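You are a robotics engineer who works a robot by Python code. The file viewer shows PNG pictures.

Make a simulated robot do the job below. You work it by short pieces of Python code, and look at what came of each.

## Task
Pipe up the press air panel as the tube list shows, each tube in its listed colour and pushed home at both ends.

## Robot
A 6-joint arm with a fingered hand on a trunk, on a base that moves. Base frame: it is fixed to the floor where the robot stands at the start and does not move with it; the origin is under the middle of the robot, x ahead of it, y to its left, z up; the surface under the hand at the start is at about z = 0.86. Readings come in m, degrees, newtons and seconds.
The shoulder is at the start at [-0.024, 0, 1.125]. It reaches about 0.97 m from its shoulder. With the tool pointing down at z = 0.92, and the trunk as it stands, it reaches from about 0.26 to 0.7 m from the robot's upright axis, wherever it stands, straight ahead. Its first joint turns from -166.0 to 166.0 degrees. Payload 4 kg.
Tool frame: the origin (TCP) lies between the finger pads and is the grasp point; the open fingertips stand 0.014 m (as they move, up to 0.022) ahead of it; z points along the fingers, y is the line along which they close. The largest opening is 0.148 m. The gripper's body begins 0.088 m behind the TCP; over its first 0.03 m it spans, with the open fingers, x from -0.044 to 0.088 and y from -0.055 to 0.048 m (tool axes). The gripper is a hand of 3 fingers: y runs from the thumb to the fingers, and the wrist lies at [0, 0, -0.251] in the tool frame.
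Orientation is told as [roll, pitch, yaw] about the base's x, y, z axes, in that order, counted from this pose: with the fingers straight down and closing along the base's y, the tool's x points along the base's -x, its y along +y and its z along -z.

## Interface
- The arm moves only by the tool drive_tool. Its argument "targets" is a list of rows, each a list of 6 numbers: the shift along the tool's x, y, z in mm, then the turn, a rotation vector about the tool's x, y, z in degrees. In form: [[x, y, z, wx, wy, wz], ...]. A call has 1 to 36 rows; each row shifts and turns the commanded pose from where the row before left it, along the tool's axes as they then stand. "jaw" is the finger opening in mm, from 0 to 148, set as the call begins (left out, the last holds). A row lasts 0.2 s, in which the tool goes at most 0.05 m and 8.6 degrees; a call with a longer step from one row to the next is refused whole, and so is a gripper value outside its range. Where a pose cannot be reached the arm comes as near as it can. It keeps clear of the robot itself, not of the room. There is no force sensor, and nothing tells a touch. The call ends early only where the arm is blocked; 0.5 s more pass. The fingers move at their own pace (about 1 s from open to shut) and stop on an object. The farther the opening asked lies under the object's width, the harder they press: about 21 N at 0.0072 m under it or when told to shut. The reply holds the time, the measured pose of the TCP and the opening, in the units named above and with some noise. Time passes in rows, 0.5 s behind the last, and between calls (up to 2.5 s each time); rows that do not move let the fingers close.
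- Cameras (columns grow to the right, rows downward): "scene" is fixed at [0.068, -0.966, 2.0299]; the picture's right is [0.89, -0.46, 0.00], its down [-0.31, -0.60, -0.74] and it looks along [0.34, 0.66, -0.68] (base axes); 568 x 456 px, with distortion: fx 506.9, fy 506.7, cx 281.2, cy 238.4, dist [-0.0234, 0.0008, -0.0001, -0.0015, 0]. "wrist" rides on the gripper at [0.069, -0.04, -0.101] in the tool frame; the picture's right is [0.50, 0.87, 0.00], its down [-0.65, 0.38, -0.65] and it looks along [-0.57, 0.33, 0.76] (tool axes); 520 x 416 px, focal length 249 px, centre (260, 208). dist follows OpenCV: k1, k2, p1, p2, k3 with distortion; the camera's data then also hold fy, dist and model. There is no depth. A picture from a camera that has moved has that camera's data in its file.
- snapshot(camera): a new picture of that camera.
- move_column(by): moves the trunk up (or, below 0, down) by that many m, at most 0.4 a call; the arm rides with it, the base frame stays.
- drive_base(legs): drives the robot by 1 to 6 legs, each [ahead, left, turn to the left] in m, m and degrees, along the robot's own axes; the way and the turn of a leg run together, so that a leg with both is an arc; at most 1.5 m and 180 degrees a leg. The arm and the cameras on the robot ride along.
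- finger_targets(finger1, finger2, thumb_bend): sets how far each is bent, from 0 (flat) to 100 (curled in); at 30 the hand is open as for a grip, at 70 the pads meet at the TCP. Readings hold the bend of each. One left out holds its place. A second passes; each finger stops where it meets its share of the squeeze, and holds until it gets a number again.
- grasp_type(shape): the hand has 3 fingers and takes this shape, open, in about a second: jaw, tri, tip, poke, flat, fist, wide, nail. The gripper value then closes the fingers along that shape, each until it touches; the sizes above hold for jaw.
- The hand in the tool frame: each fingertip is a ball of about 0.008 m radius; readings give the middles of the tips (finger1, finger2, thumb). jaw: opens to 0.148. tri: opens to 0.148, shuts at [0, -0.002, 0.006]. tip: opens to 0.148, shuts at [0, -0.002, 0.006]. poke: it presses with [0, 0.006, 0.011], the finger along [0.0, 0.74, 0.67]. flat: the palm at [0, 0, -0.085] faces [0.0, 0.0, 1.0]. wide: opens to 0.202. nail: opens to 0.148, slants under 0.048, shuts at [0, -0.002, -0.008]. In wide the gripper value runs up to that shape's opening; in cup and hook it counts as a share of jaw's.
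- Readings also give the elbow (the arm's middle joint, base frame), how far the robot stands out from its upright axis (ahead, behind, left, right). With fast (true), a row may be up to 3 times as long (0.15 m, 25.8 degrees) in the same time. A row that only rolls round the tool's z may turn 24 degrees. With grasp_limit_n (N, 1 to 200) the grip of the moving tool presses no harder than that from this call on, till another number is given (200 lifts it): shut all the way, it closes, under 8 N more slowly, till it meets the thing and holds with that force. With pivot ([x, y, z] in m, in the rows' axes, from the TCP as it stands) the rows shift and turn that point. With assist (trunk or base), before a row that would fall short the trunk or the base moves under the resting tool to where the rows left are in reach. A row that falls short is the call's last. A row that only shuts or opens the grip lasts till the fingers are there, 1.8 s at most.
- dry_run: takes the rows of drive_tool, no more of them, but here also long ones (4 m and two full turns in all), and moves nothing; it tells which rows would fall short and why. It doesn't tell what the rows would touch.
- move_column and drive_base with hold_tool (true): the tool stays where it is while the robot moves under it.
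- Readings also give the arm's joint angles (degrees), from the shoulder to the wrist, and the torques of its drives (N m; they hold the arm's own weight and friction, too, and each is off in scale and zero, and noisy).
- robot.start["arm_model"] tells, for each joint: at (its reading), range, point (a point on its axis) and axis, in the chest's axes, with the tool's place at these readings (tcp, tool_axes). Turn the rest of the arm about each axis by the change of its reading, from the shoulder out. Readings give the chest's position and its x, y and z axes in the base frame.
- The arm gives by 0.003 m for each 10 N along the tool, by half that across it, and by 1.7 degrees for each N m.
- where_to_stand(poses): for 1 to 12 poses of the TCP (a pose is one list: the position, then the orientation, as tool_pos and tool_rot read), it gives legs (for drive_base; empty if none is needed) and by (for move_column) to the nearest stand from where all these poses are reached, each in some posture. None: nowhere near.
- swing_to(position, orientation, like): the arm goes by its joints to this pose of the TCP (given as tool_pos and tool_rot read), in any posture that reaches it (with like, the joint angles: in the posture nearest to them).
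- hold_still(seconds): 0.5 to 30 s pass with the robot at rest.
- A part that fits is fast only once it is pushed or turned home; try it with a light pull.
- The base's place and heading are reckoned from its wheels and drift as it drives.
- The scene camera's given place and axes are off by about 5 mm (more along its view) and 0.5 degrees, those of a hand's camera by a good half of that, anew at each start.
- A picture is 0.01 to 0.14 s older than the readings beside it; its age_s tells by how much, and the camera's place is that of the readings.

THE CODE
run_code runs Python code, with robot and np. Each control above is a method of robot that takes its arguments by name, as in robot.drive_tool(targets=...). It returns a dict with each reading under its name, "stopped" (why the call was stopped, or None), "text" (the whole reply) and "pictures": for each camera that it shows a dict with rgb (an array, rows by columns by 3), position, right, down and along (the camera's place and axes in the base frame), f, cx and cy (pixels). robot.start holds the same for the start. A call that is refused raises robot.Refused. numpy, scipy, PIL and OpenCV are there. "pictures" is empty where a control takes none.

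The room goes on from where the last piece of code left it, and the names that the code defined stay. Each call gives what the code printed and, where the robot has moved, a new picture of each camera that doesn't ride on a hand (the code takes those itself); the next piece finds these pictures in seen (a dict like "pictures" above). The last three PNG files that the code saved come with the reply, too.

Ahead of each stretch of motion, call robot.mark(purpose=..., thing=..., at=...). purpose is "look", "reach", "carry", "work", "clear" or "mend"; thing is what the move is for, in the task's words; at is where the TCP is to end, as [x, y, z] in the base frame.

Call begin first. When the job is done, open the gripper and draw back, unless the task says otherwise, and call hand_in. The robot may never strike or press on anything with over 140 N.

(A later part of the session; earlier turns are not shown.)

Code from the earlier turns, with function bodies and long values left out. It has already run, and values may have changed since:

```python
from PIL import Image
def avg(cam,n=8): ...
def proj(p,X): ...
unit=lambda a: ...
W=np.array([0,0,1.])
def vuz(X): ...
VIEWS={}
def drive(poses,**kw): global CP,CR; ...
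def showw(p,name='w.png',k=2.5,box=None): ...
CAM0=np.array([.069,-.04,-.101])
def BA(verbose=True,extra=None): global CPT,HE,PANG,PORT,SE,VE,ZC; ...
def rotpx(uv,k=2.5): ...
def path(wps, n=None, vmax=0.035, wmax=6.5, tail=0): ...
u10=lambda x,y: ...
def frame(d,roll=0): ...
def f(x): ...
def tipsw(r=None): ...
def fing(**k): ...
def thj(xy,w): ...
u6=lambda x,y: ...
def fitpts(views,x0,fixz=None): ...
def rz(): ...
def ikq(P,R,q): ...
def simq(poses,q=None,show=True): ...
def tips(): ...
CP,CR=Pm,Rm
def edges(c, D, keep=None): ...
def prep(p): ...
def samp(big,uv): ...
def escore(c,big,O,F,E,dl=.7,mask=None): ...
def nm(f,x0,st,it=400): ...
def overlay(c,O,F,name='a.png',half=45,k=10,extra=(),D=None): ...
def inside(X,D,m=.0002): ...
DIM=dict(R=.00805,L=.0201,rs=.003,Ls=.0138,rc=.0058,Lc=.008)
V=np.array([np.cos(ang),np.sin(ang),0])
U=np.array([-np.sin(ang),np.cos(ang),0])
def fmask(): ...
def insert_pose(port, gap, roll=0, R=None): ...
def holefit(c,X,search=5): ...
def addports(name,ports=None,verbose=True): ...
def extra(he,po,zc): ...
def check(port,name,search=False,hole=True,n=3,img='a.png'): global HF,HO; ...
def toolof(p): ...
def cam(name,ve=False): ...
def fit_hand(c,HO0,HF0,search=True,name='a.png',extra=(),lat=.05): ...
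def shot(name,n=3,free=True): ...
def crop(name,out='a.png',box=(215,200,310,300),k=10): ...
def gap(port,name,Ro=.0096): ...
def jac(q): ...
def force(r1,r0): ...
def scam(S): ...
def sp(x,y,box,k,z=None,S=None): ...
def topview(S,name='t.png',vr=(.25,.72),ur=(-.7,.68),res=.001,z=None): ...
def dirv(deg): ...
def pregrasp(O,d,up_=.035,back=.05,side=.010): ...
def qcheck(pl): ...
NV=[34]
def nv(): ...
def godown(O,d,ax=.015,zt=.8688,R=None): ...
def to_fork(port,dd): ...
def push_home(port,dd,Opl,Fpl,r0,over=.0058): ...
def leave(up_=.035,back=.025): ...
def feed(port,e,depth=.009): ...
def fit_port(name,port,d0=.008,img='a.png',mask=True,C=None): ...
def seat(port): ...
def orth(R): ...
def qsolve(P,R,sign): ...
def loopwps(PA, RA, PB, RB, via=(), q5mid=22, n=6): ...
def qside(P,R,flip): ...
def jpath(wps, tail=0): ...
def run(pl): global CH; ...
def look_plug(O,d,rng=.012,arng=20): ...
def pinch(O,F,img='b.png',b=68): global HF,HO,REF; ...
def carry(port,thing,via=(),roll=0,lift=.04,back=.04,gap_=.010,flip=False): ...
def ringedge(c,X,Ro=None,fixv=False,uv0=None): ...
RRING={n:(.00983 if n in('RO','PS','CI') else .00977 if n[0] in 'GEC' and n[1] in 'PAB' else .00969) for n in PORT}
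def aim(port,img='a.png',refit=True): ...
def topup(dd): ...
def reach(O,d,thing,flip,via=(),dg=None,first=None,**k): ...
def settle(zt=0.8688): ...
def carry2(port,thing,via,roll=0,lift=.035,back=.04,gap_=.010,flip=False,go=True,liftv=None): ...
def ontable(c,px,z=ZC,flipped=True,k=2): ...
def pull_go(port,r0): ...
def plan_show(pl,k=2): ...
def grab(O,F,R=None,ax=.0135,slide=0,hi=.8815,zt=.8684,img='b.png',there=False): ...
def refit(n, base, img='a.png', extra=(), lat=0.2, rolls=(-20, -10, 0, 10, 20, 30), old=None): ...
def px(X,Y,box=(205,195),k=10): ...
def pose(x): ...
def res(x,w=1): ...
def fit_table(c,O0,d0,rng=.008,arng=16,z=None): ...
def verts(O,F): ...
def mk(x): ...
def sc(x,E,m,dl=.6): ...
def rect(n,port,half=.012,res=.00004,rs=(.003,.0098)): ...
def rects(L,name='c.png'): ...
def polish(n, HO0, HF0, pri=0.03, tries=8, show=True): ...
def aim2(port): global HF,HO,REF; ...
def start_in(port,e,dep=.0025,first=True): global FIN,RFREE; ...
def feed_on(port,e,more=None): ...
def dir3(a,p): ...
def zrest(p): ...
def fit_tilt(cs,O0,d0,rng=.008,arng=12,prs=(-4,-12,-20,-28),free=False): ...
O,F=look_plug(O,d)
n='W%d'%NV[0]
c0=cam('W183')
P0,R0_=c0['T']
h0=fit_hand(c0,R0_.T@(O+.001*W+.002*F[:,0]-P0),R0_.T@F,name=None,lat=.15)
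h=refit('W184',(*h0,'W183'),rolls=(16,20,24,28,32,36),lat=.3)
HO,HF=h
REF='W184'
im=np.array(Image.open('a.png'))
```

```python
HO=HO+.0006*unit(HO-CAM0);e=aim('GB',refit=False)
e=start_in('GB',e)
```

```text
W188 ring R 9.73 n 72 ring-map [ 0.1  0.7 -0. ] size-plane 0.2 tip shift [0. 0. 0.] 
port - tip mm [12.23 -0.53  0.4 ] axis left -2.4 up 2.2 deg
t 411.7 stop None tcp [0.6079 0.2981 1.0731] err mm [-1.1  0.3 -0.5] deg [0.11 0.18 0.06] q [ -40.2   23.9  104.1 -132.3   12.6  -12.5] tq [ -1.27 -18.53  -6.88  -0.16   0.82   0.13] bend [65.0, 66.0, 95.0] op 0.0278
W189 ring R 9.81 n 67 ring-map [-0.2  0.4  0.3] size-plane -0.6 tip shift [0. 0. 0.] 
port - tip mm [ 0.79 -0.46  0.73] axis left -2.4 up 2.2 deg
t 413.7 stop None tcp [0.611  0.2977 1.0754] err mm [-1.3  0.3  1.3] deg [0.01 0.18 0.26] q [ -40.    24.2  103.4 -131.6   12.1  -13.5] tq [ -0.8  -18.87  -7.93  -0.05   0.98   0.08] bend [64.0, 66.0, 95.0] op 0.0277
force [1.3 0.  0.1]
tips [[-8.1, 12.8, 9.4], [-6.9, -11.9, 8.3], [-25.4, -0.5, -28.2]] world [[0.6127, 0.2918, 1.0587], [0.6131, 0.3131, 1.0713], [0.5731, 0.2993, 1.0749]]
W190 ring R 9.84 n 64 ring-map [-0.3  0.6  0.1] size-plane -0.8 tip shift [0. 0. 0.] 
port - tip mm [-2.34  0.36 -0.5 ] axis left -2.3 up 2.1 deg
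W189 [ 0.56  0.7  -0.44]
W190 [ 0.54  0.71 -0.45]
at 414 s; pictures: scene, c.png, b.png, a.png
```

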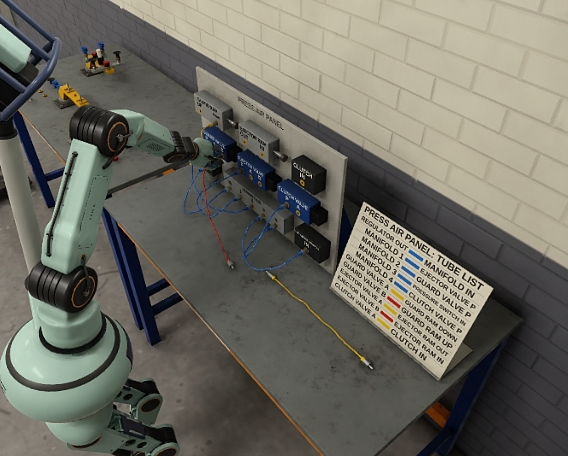

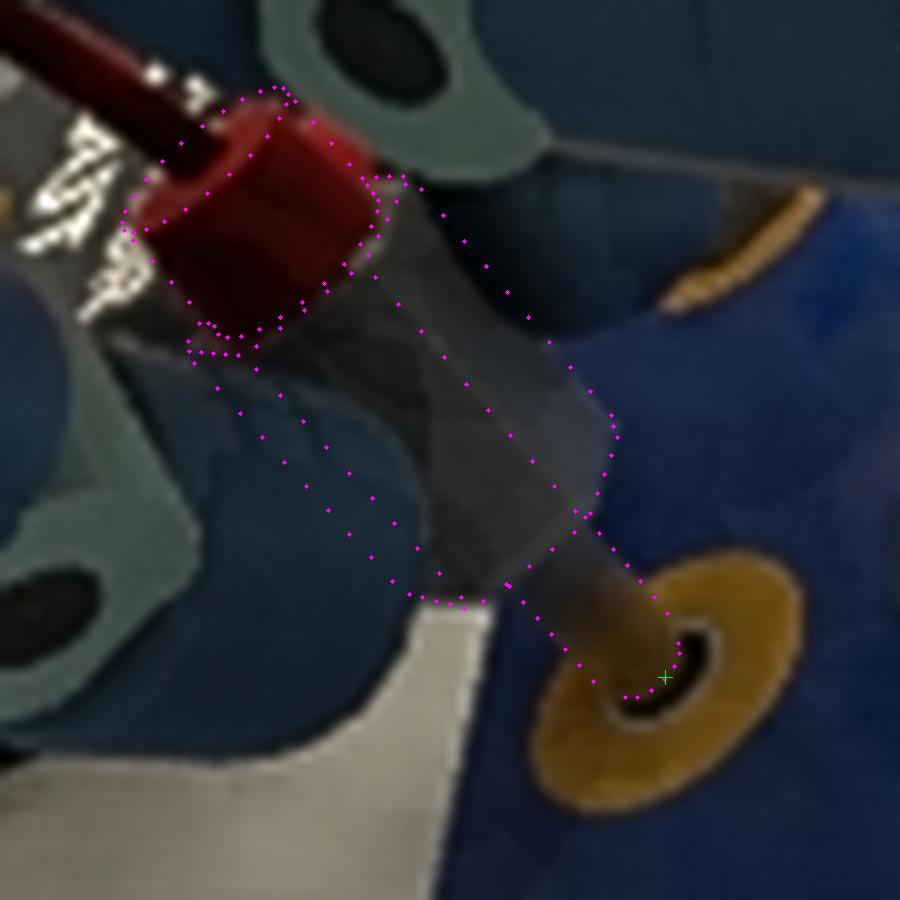

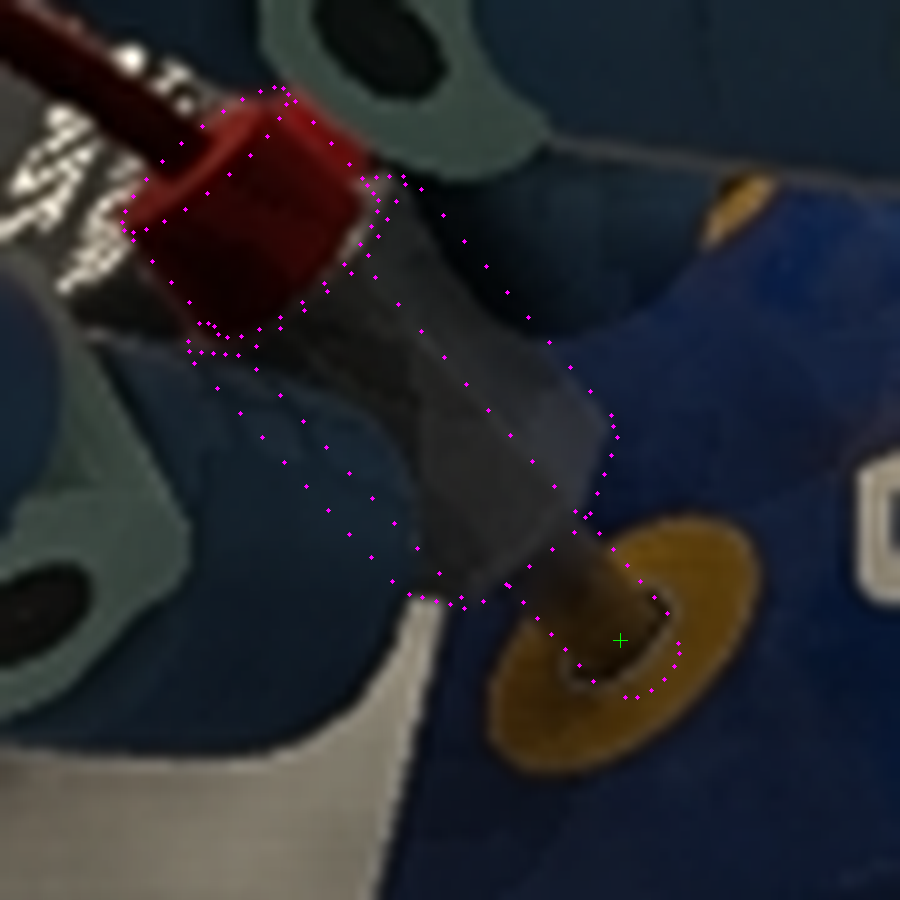

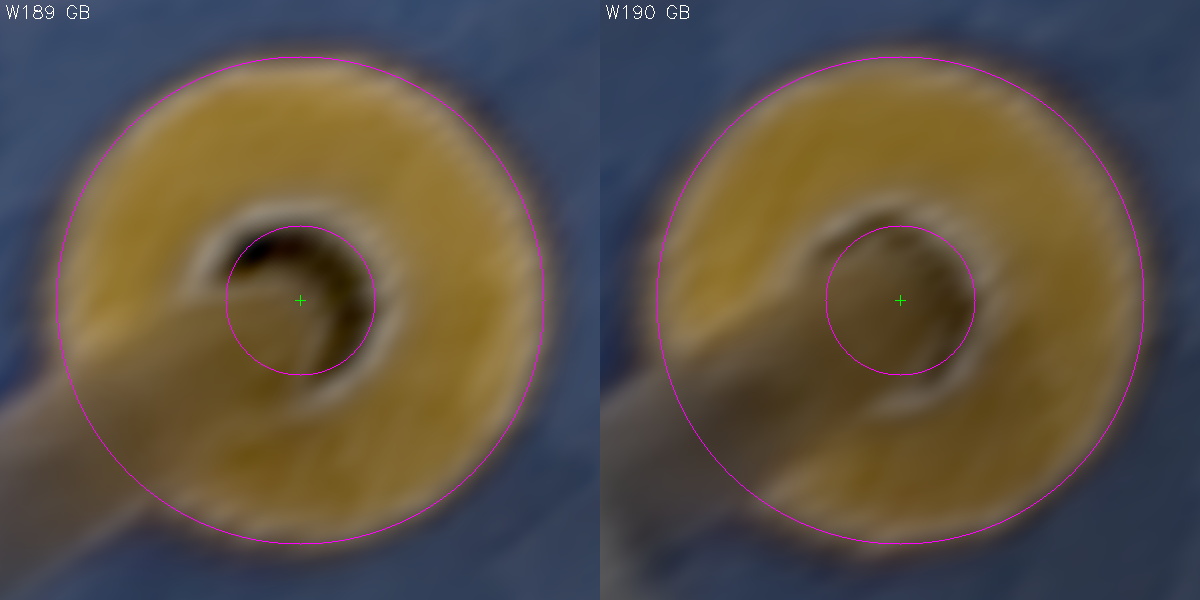

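```python
dd=feed_on('GB',e);print(dd)
if .004<dd<.0085: S=seat('GB')
```

```text
W190 shoulder off face 12.6 mm roll,pitch,yaw [-20.9  -1.2  -1. ] score 6.27 pinch in plug [-12.5  -2.    4. ] ring-map [-0.   0.9 -0.1]
t 414.5 stop None tcp [0.6164 0.2988 1.0754] err mm [-3.5  1.6  0.8] deg [0.01 0.36 0.05] q [ -39.6   24.6  102.5 -130.5   11.4  -14.7] tq [  0.23 -18.24  -8.96  -0.18   1.5    0.1 ] bend [64.0, 66.0, 95.0] op 0.0271
fed 7.5 force [ 6.7  1.  -1.3]
tips [[-9.6, 13.5, 8.9], [-7.1, -11.4, 8.4], [-25.4, -0.5, -28.2]] world [[0.6167, 0.2927, 1.0576], [0.6185, 0.3138, 1.0709], [0.5785, 0.3006, 1.075]]
W191 shoulder off face 12.3 mm roll,pitch,yaw [ 4.3 -2.3  0.5] score 6.21 pinch in plug [-9.4 -3.1  5.1] ring-map [-0.   2.7 -0.3]
0.012288879558218006
at 415 s; pictures: scene, c.png, a.png
```

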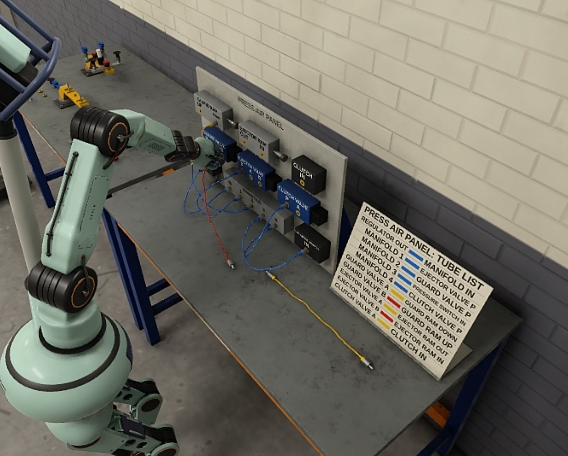

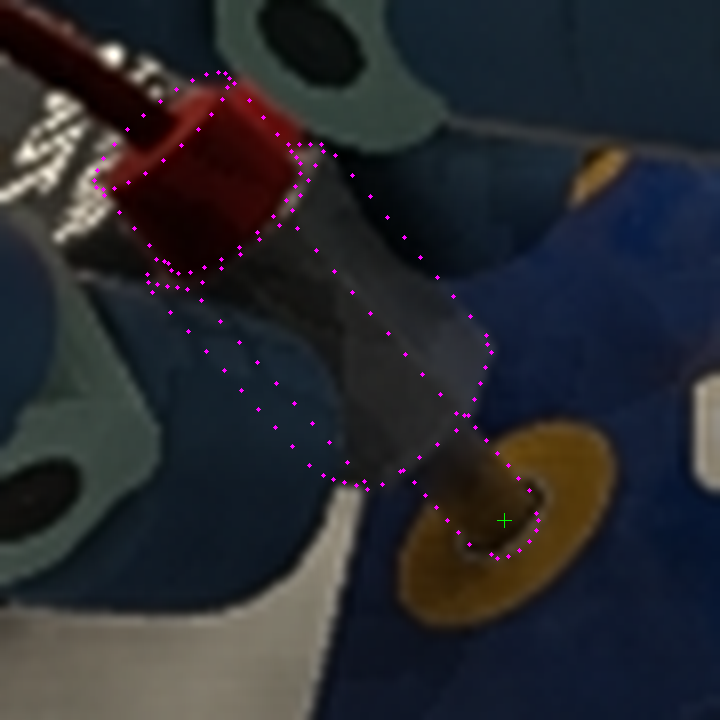

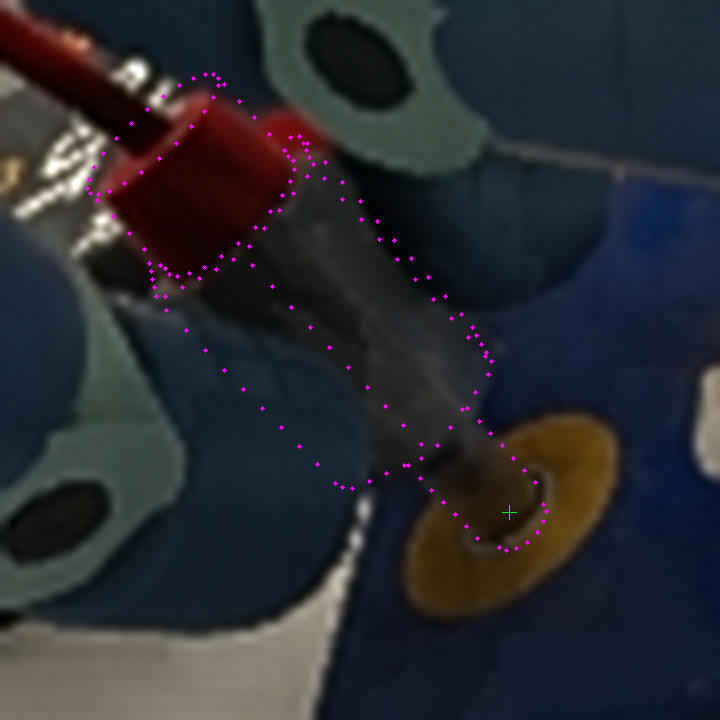

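```python
n=nv();shot(n,10,free=False);print(n)
Image.fromarray(np.hstack([rect('W189','GB'),rect('W190','GB'),rect(n,'GB')])).save('a.png')
c=cam(n);uv=proj(c,PORT['GB'][None])[0];x,y=int(uv[0]),int(uv[1])
im=c['rgb'][y-70:y+25,x-70:x+25];Image.fromarray(((im/255)**.5*255).clip(0,255).astype(np.uint8)).resize((950,950),Image.BICUBIC).save('b.png');print(DIM,RRING['GB'])
```

```text
W192
W189 [ 0.56  0.7  -0.44]
W190 [ 0.54  0.71 -0.45]
W192 [ 0.51  0.72 -0.47]
{'R': 0.00805, 'L': 0.0201, 'rs': 0.003, 'Ls': 0.0138, 'rc': 0.0058, 'Lc': 0.008} 0.00977
at 415 s; pictures: a.png, b.png
```

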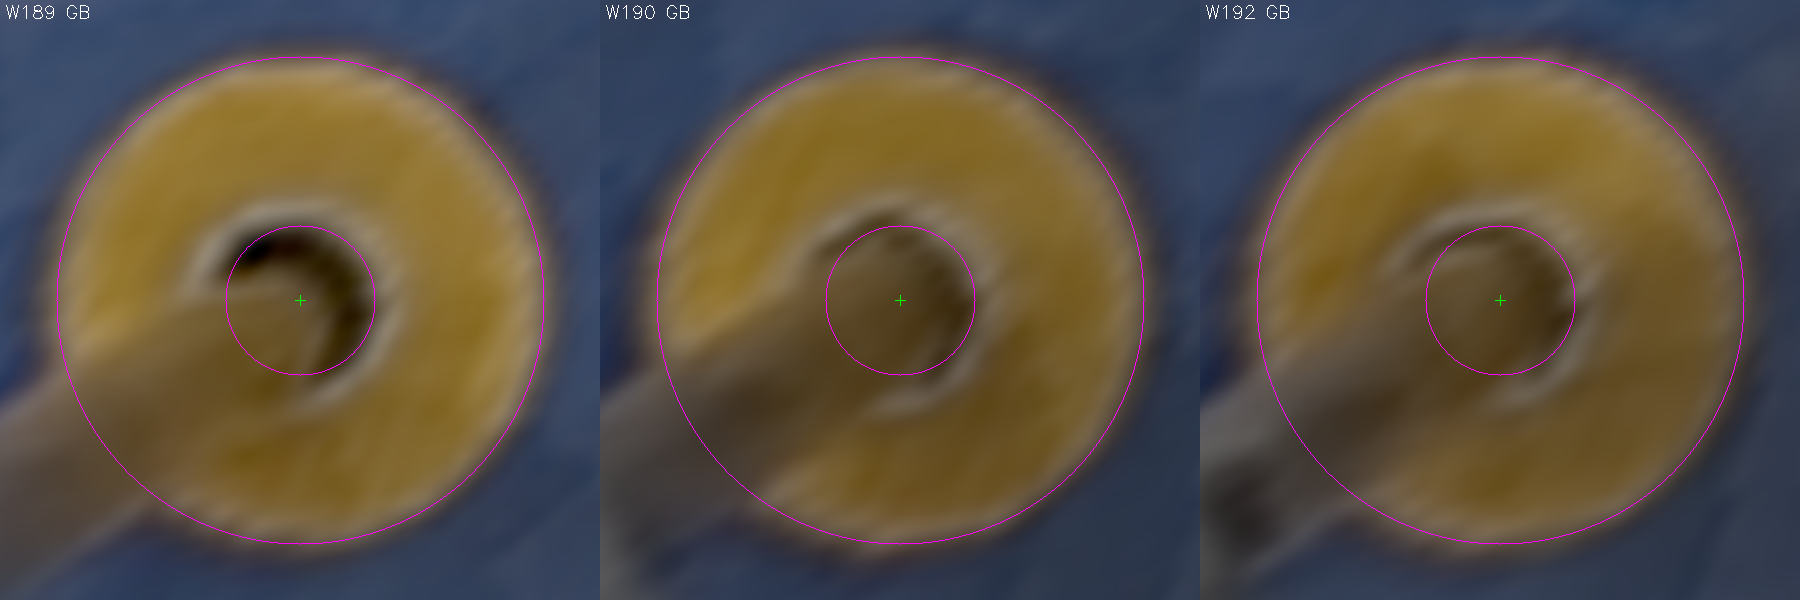

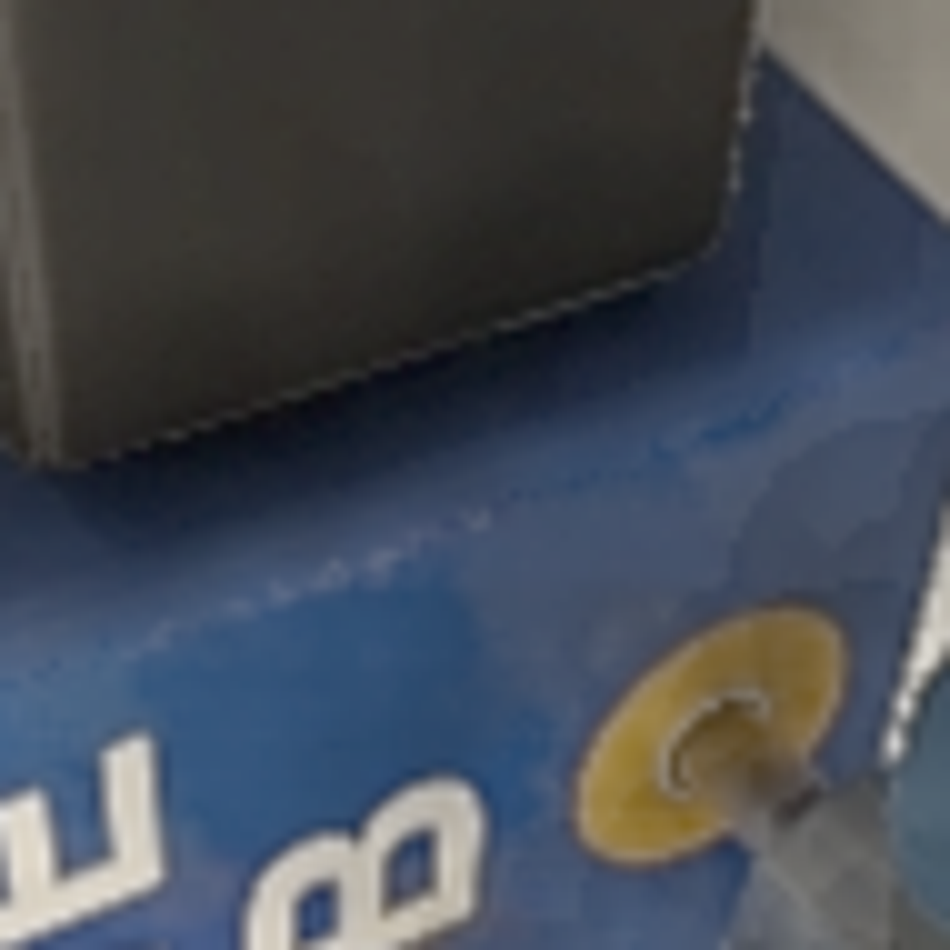

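```python
robot.mark(purpose='mend',thing='red plug at GUARD VALVE B: re-aim the stem',at=[float(x) for x in CP-.0065*V])
RFREE=drive([(CP-.004*V-.0006*U+.0002*W,CR),(CP-.0065*V-.0012*U+.0005*W,CR)]);tips()
n=nv();shot(n,8);h=refit(n,(HO-.0025*HF[:,0],HF,REF),rolls=(20,26,32,38),lat=.3);h2=polish(n,*h)
HO,HF=h;REF=n;e=aim('GB','b.png',refit=False)
im=np.array(Image.open('b.png'));Image.fromarray(((im/255)**.55*255).astype(np.uint8)).save('b.png')
Image.fromarray(np.hstack([rect('W189','GB'),rect(n,'GB')])).save('a.png')
```

```text
t 415.2 stop None tcp [0.6128 0.297  1.0754] err mm [-0.5  1.   0.3] deg [0.01 0.27 0.  ] q [ -39.8   24.2  103.4 -132.1   12.1  -13. ] tq [ -1.89 -17.96  -6.1   -0.11   0.53   0.11] bend [65.0, 67.0, 95.0] op 0.027
tips [[-8.9, 12.7, 8.8], [-6.2, -10.8, 7.8], [-25.4, -0.5, -28.2]] world [[0.6135, 0.2913, 1.0585], [0.615, 0.311, 1.0716], [0.5749, 0.2988, 1.0749]]
score 6.15 pitch 3.4 yaw 3.8 roll 39 pinch [-10.7  -2.9   5.1] tip(tool) [ 5.  -1.  30.1]
score 6.09 pitch 3.6 yaw 4.2 roll 32 pinch [-10.5  -2.8   5.2] tip(tool) [ 4.9 -1.  29.9]
score 6.08 pitch 4.6 yaw 3.8 roll 32 pinch [-11.1  -3.8   5.9] tip(tool) [ 4.9 -1.5 30.9]
score 5.87 pitch 7.0 yaw 2.7 roll 33 pinch [-11.   -3.2   5.4] tip(tool) [ 6.2 -0.6 29.8]
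 6.06 pitch 2.1 yaw 4.5 [-10.    0.5   4.3] [ 5.2 -0.4 28.8]
 6.05 pitch 2.4 yaw 4.5 [-10.1   0.4   4.6] [ 5.2 -0.5 29.1]
 6.03 pitch 2.6 yaw 4.4 [-10.3   0.3   4.8] [ 5.1 -0.6 29.2]
 5.90 pitch 3.3 yaw 4.0 [-10.7  -0.2   5.8] [ 5.  -1.  30.1]
W194 ring R 9.83 n 62 ring-map [-0.3  0.5  0.8] size-plane -0.7 tip shift [0. 0. 0.] 
port - tip mm [-1.02 -0.66  0.27] axis left 0.8 up 4.1 deg
W189 [ 0.56  0.7  -0.44]
W193 [ 0.53  0.72 -0.45]
at 416 s; pictures: scene, b.png, a.png
```

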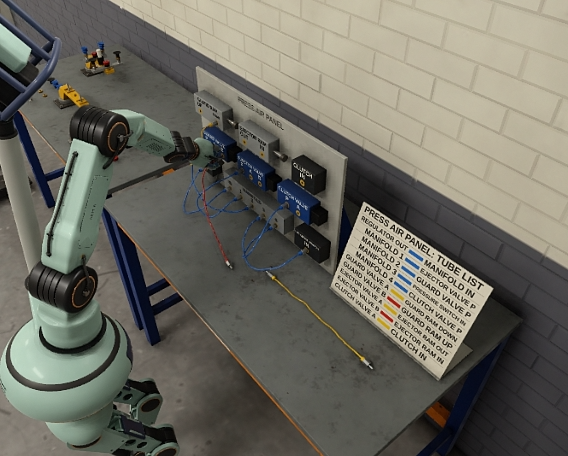

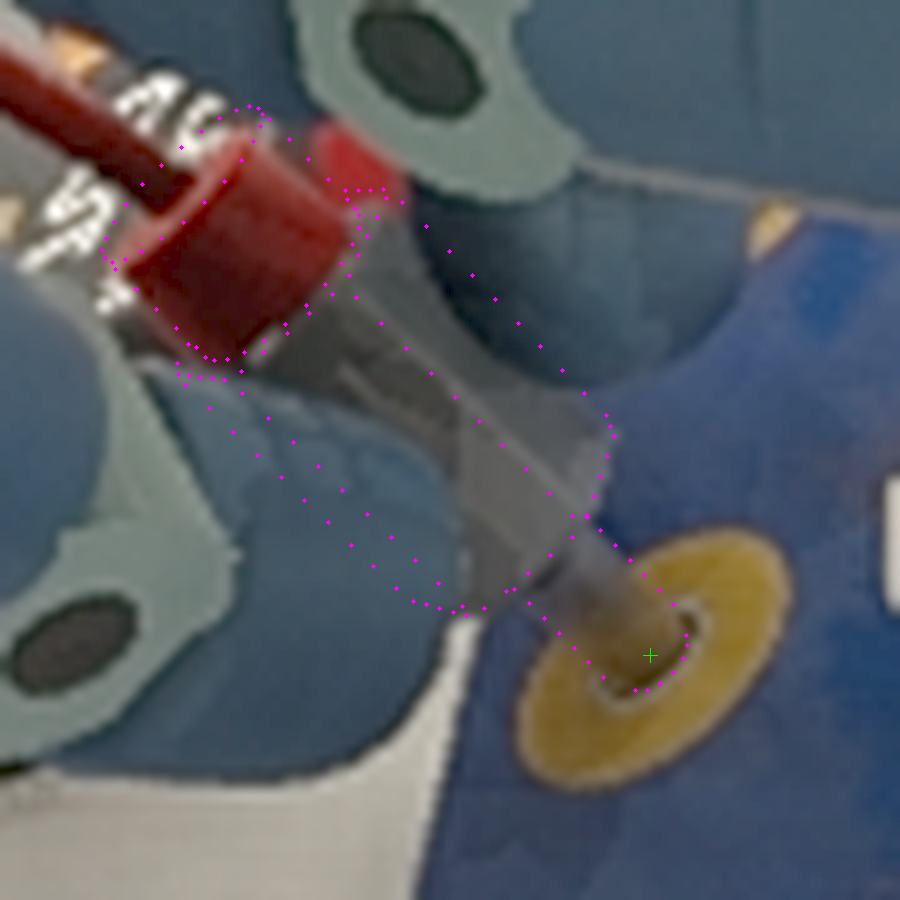

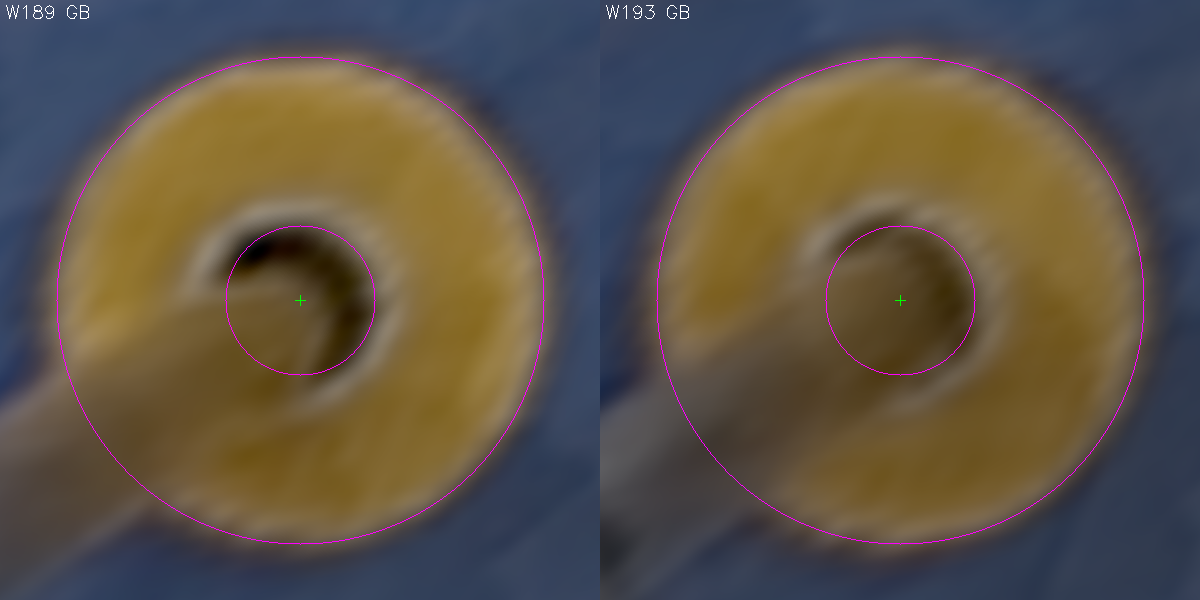

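```python
print([k for k in VIEWS][-60:])
def near(n):
    c=cam(n);P,R=c['T'];k=min(PORT,key=lambda p:np.linalg.norm(PORT[p]-P));return k,round(float((PORT[k]-P)@V*1000),1)
print([(k,*near(k)) for k in list(VIEWS)[-110:] if k.startswith('W') and near(k)[1]<40])
```

```text
['W135', 'W136', 'W137', 'W138', 'W139', 'W140', 'W141', 'W142', 'W143', 'W144', 'W145', 'W146', 'W147', 'W148', 'W149', 'W150', 'W151', 'W152', 'W153', 'W154', 'W155', 'W156', 'W157', 'W158', 'W159', 'W160', 'W161', 'W162', 'W163', 'W164', 'W165', 'W166', 'W167', 'W168', 'W169', 'W170', 'W171', 'W172', 'W173', 'W174', 'W175', 'W176', 'W177', 'W178', 'W179', 'W180', 'W181', 'W182', 'W183', 'W184', 'W185', 'W186', 'W187', 'W188', 'W189', 'W190', 'W191', 'W192', 'W193', 'W194']
[('W86', 'GP', 35.4), ('W87', 'GP', 21.4), ('W88', 'GP', 21.6), ('W93', 'GP', 34.5), ('W94', 'GP', 28.6), ('W95', 'GP', 24.1), ('W96', 'GP', 23.1), ('W98', 'GP', 38.1), ('W104', 'M3', 36.4), ('W105', 'M3', 28.2), ('W106', 'M3', 24.7), ('W107', 'M3', 18.3), ('W108', 'M3', 17.4), ('W110', 'M3', 36.8), ('W119', 'PS', 31.3), ('W120', 'PS', 31.3), ('W121', 'PS', 31.3), ('W122', 'PS', 31.3), ('W123', 'PS', 31.3), ('W124', 'PS', 29.7), ('W125', 'PS', 26.7), ('W126', 'PS', 27.8), ('W127', 'PS', 28.4), ('W128', 'PS', 28.4), ('W129', 'PS', 26.8), ('W130', 'PS', 20.5), ('W131', 'PS', 19.5), ('W133', 'PS', 37.0), ('W137', 'M4', 39.4), ('W138', 'M4', 39.4), ('W139', 'M4', 27.8), ('W140', 'M4', 24.9), ('W141', 'M4', 21.4), ('W142', 'M4', 21.4), ('W143', 'M4', 20.7), ('W144', 'M4', 17.8), ('W146', 'M4', 38.4), ('W150', 'CP', 39.5), ('W151', 'CP', 39.5), ('W152', 'CP', 33.8), ('W153', 'CP', 28.6), ('W154', 'CP', 23.0), ('W155', 'CP', 21.0), ('W157', 'CP', 35.0), ('W164', 'GA', 33.0), ('W165', 'GA', 28.1), ('W166', 'GA', 24.6), ('W167', 'GA', 21.4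), ('W169', 'GA', 37.9), ('W175', 'GD', 33.8), ('W176', 'GD', 29.7), ('W177', 'GD', 24.8), ('W178', 'GD', 22.5), ('W180', 'GD', 38.1), ('W189', 'GB', 30.2), ('W190', 'GB', 27.1), ('W191', 'GB', 23.1), ('W192', 'GB', 23.1), ('W193', 'GB', 25.5), ('W194', 'GB', 25.5)]
at 416 s; pictures: none, as the robot has not moved
```

```python
L=[('W175','GD'),('W176','GD'),('W177','GD'),('W165','GA'),('W152','CP'),('W153','CP'),('W139','M4'),('W140','M4'),('W125','PS'),('W129','PS'),('W190','GB'),('W193','GB')]
ims=[rect(n_,p,.009,.00004) for n_,p in L]
Image.fromarray(np.vstack([np.hstack(ims[i:i+4]) for i in (0,4,8)])).save('a.png')
```

```text
W175 [ 0.56  0.25 -0.79]
W176 [ 0.54  0.25 -0.8 ]
W177 [ 0.51  0.25 -0.82]
W165 [ 0.54  0.45 -0.71]
W152 [ 0.56  0.08 -0.82]
W153 [ 0.54  0.08 -0.84]
W139 [ 0.52  0.58 -0.63]
W140 [ 0.5   0.59 -0.64]
W125 [ 0.5   0.46 -0.73]
W129 [ 0.49  0.47 -0.74]
W190 [ 0.54  0.71 -0.45]
W193 [ 0.53  0.72 -0.45]
at 416 s; pictures: a.png
```

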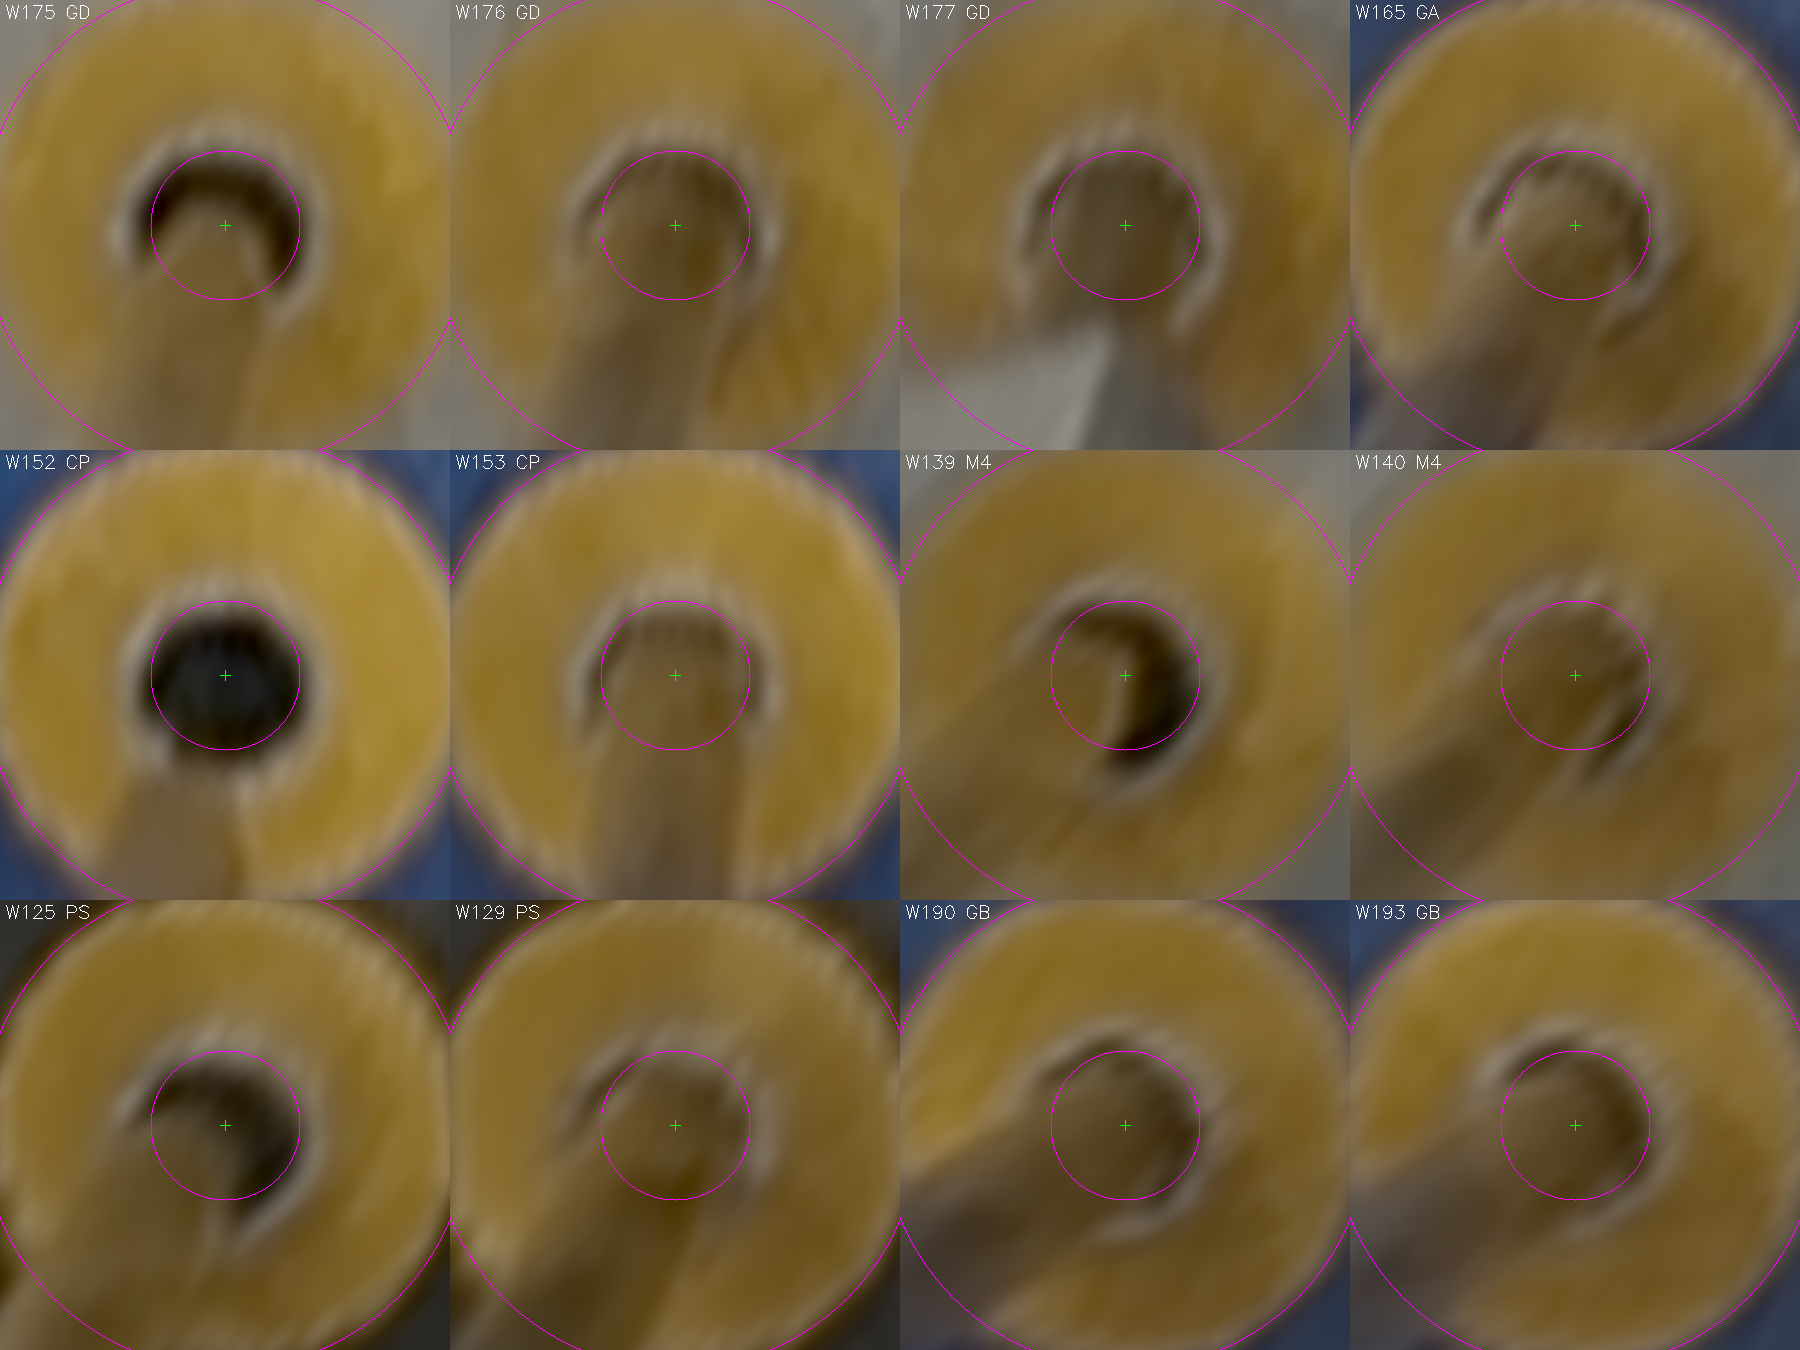

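```python
RFREE=drive([(CP-.002*V,CR),(CP-.0035*V,CR)]);tips()
n=nv();shot(n,10);h=refit(n,(HO,HF,REF),rolls=(20,26,32,38),lat=.3);h2=polish(n,*h)
HO,HF=h2;REF=n;e=aim('GB','b.png',refit=False)
im=np.array(Image.open('b.png'));Image.fromarray(((im/255)**.55*255).astype(np.uint8)).save('b.png')
Image.fromarray(np.hstack([rect('W189','GB'),rect(n,'GB')])).save('a.png')
```

```text
t 417.0 stop None tcp [0.6091 0.2973 1.0751] err mm [-0.7  1.3  0. ] deg [0.01 0.27 0.  ] q [ -40.1   23.7  104.1 -132.2   12.4  -12.7] tq [ -1.31 -18.85  -6.96  -0.01   0.7    0.01] bend [71.0, 68.0, 99.0] op 0.0228
tips [[-7.1, 3.5, 5.0], [-4.6, -11.2, 6.1], [-25.4, -0.5, -28.2]] world [[0.6083, 0.2981, 1.0658], [0.6111, 0.3106, 1.0735], [0.5712, 0.2991, 1.0746]]
score 5.21 pitch 4.4 yaw 5.1 roll 41 pinch [-8.1 -2.1  3.6] tip(tool) [ 6.4 -6.1 24. ]
score 5.16 pitch 4.2 yaw 5.2 roll 39 pinch [-8.  -2.1  3.6] tip(tool) [ 6.4 -6.1 24. ]
score 5.16 pitch 3.6 yaw 4.8 roll 33 pinch [-8.6 -2.7  4.2] tip(tool) [ 5.9 -6.2 25.1]
score 5.06 pitch 4.6 yaw 4.4 roll 25 pinch [-8.3 -2.8  4.3] tip(tool) [ 6.  -6.1 24.8]
 5.03 pitch 4.3 yaw 5.1 [-8.1 -0.3  4.2] [ 6.4 -6.1 24. ]
 5.02 pitch 4.7 yaw 4.9 [-8.2 -0.5  4.6] [ 6.3 -6.2 24.3]
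 4.92 pitch 4.6 yaw 4.7 [-8.9 -1.1  6. ] [ 5.8 -6.8 25.8]
 4.92 pitch 3.9 yaw 5.4 [-7.8  0.2  3.4] [ 6.6 -5.7 23.4]
W196 ring R 9.80 n 72 ring-map [-0.2  1.4  0.1] size-plane -0.6 tip shift [0. 0. 0.] 
port - tip mm [ 6.86 -2.45 -7.39] axis left 1.5 up 5.5 deg
W189 [ 0.56  0.7  -0.44]
W195 [ 0.55  0.71 -0.45]
at 421 s; pictures: scene, b.png, a.png
```

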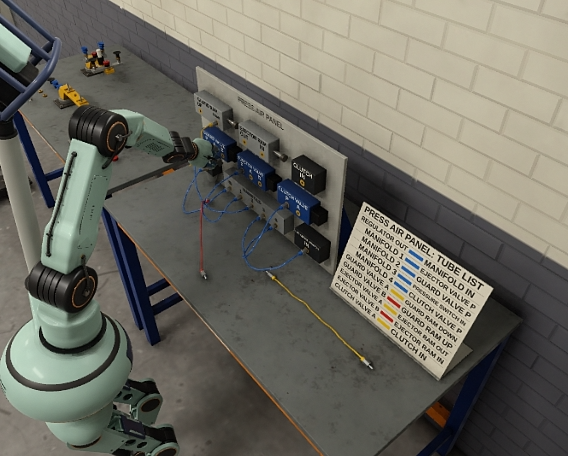

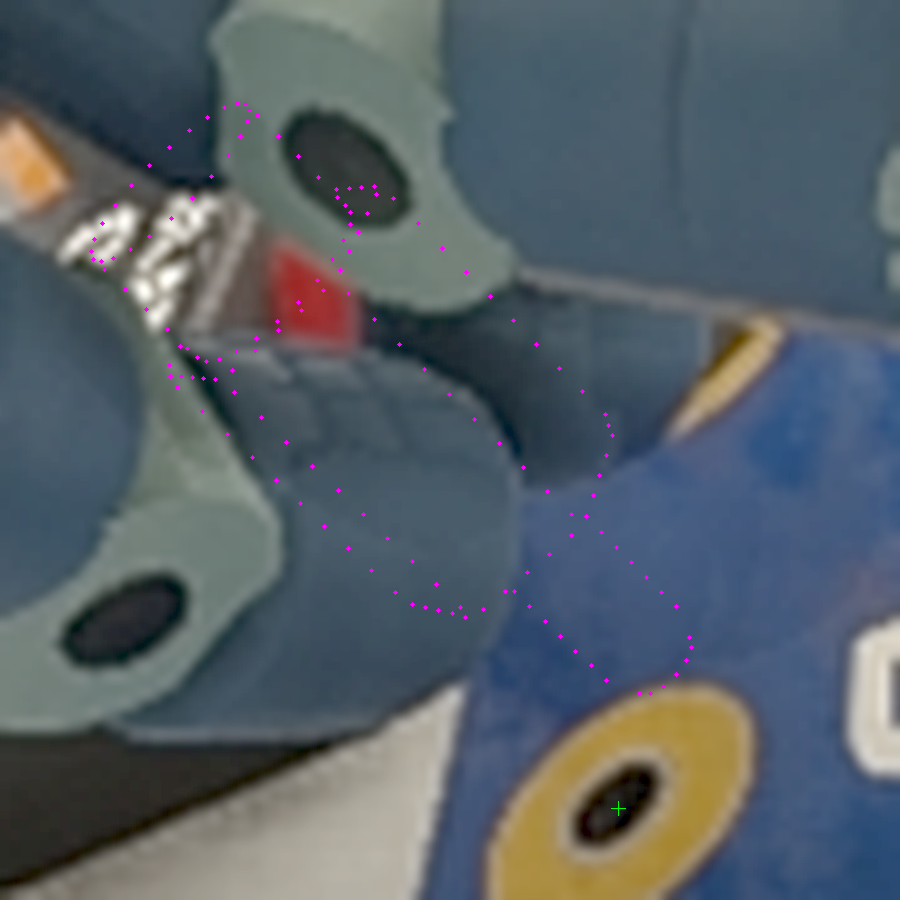

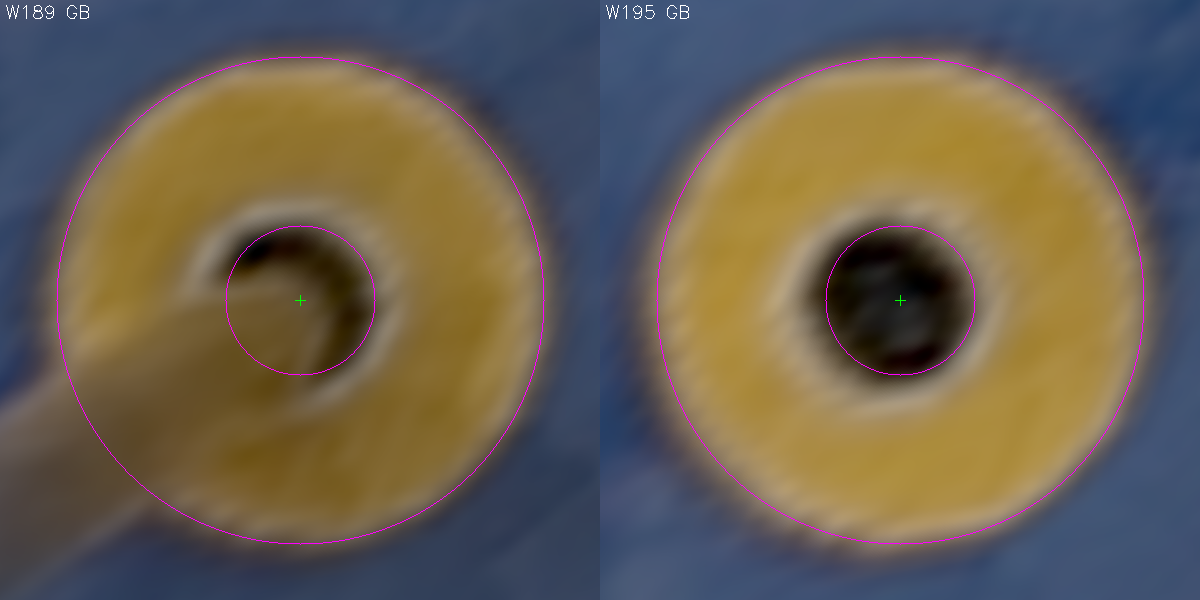

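```python
S=avg('scene',10);im=S['rgb'][130:310,150:330];Image.fromarray(((im/255)**.7*255).clip(0,255).astype(np.uint8)).resize((1260,1260),Image.BICUBIC).save('a.png')
topview(S)
n=nv();shot(n,4,free=False);showw(cam(n),k=2)
```

```text
at 421 s; pictures: a.png, t.png, w.png
```

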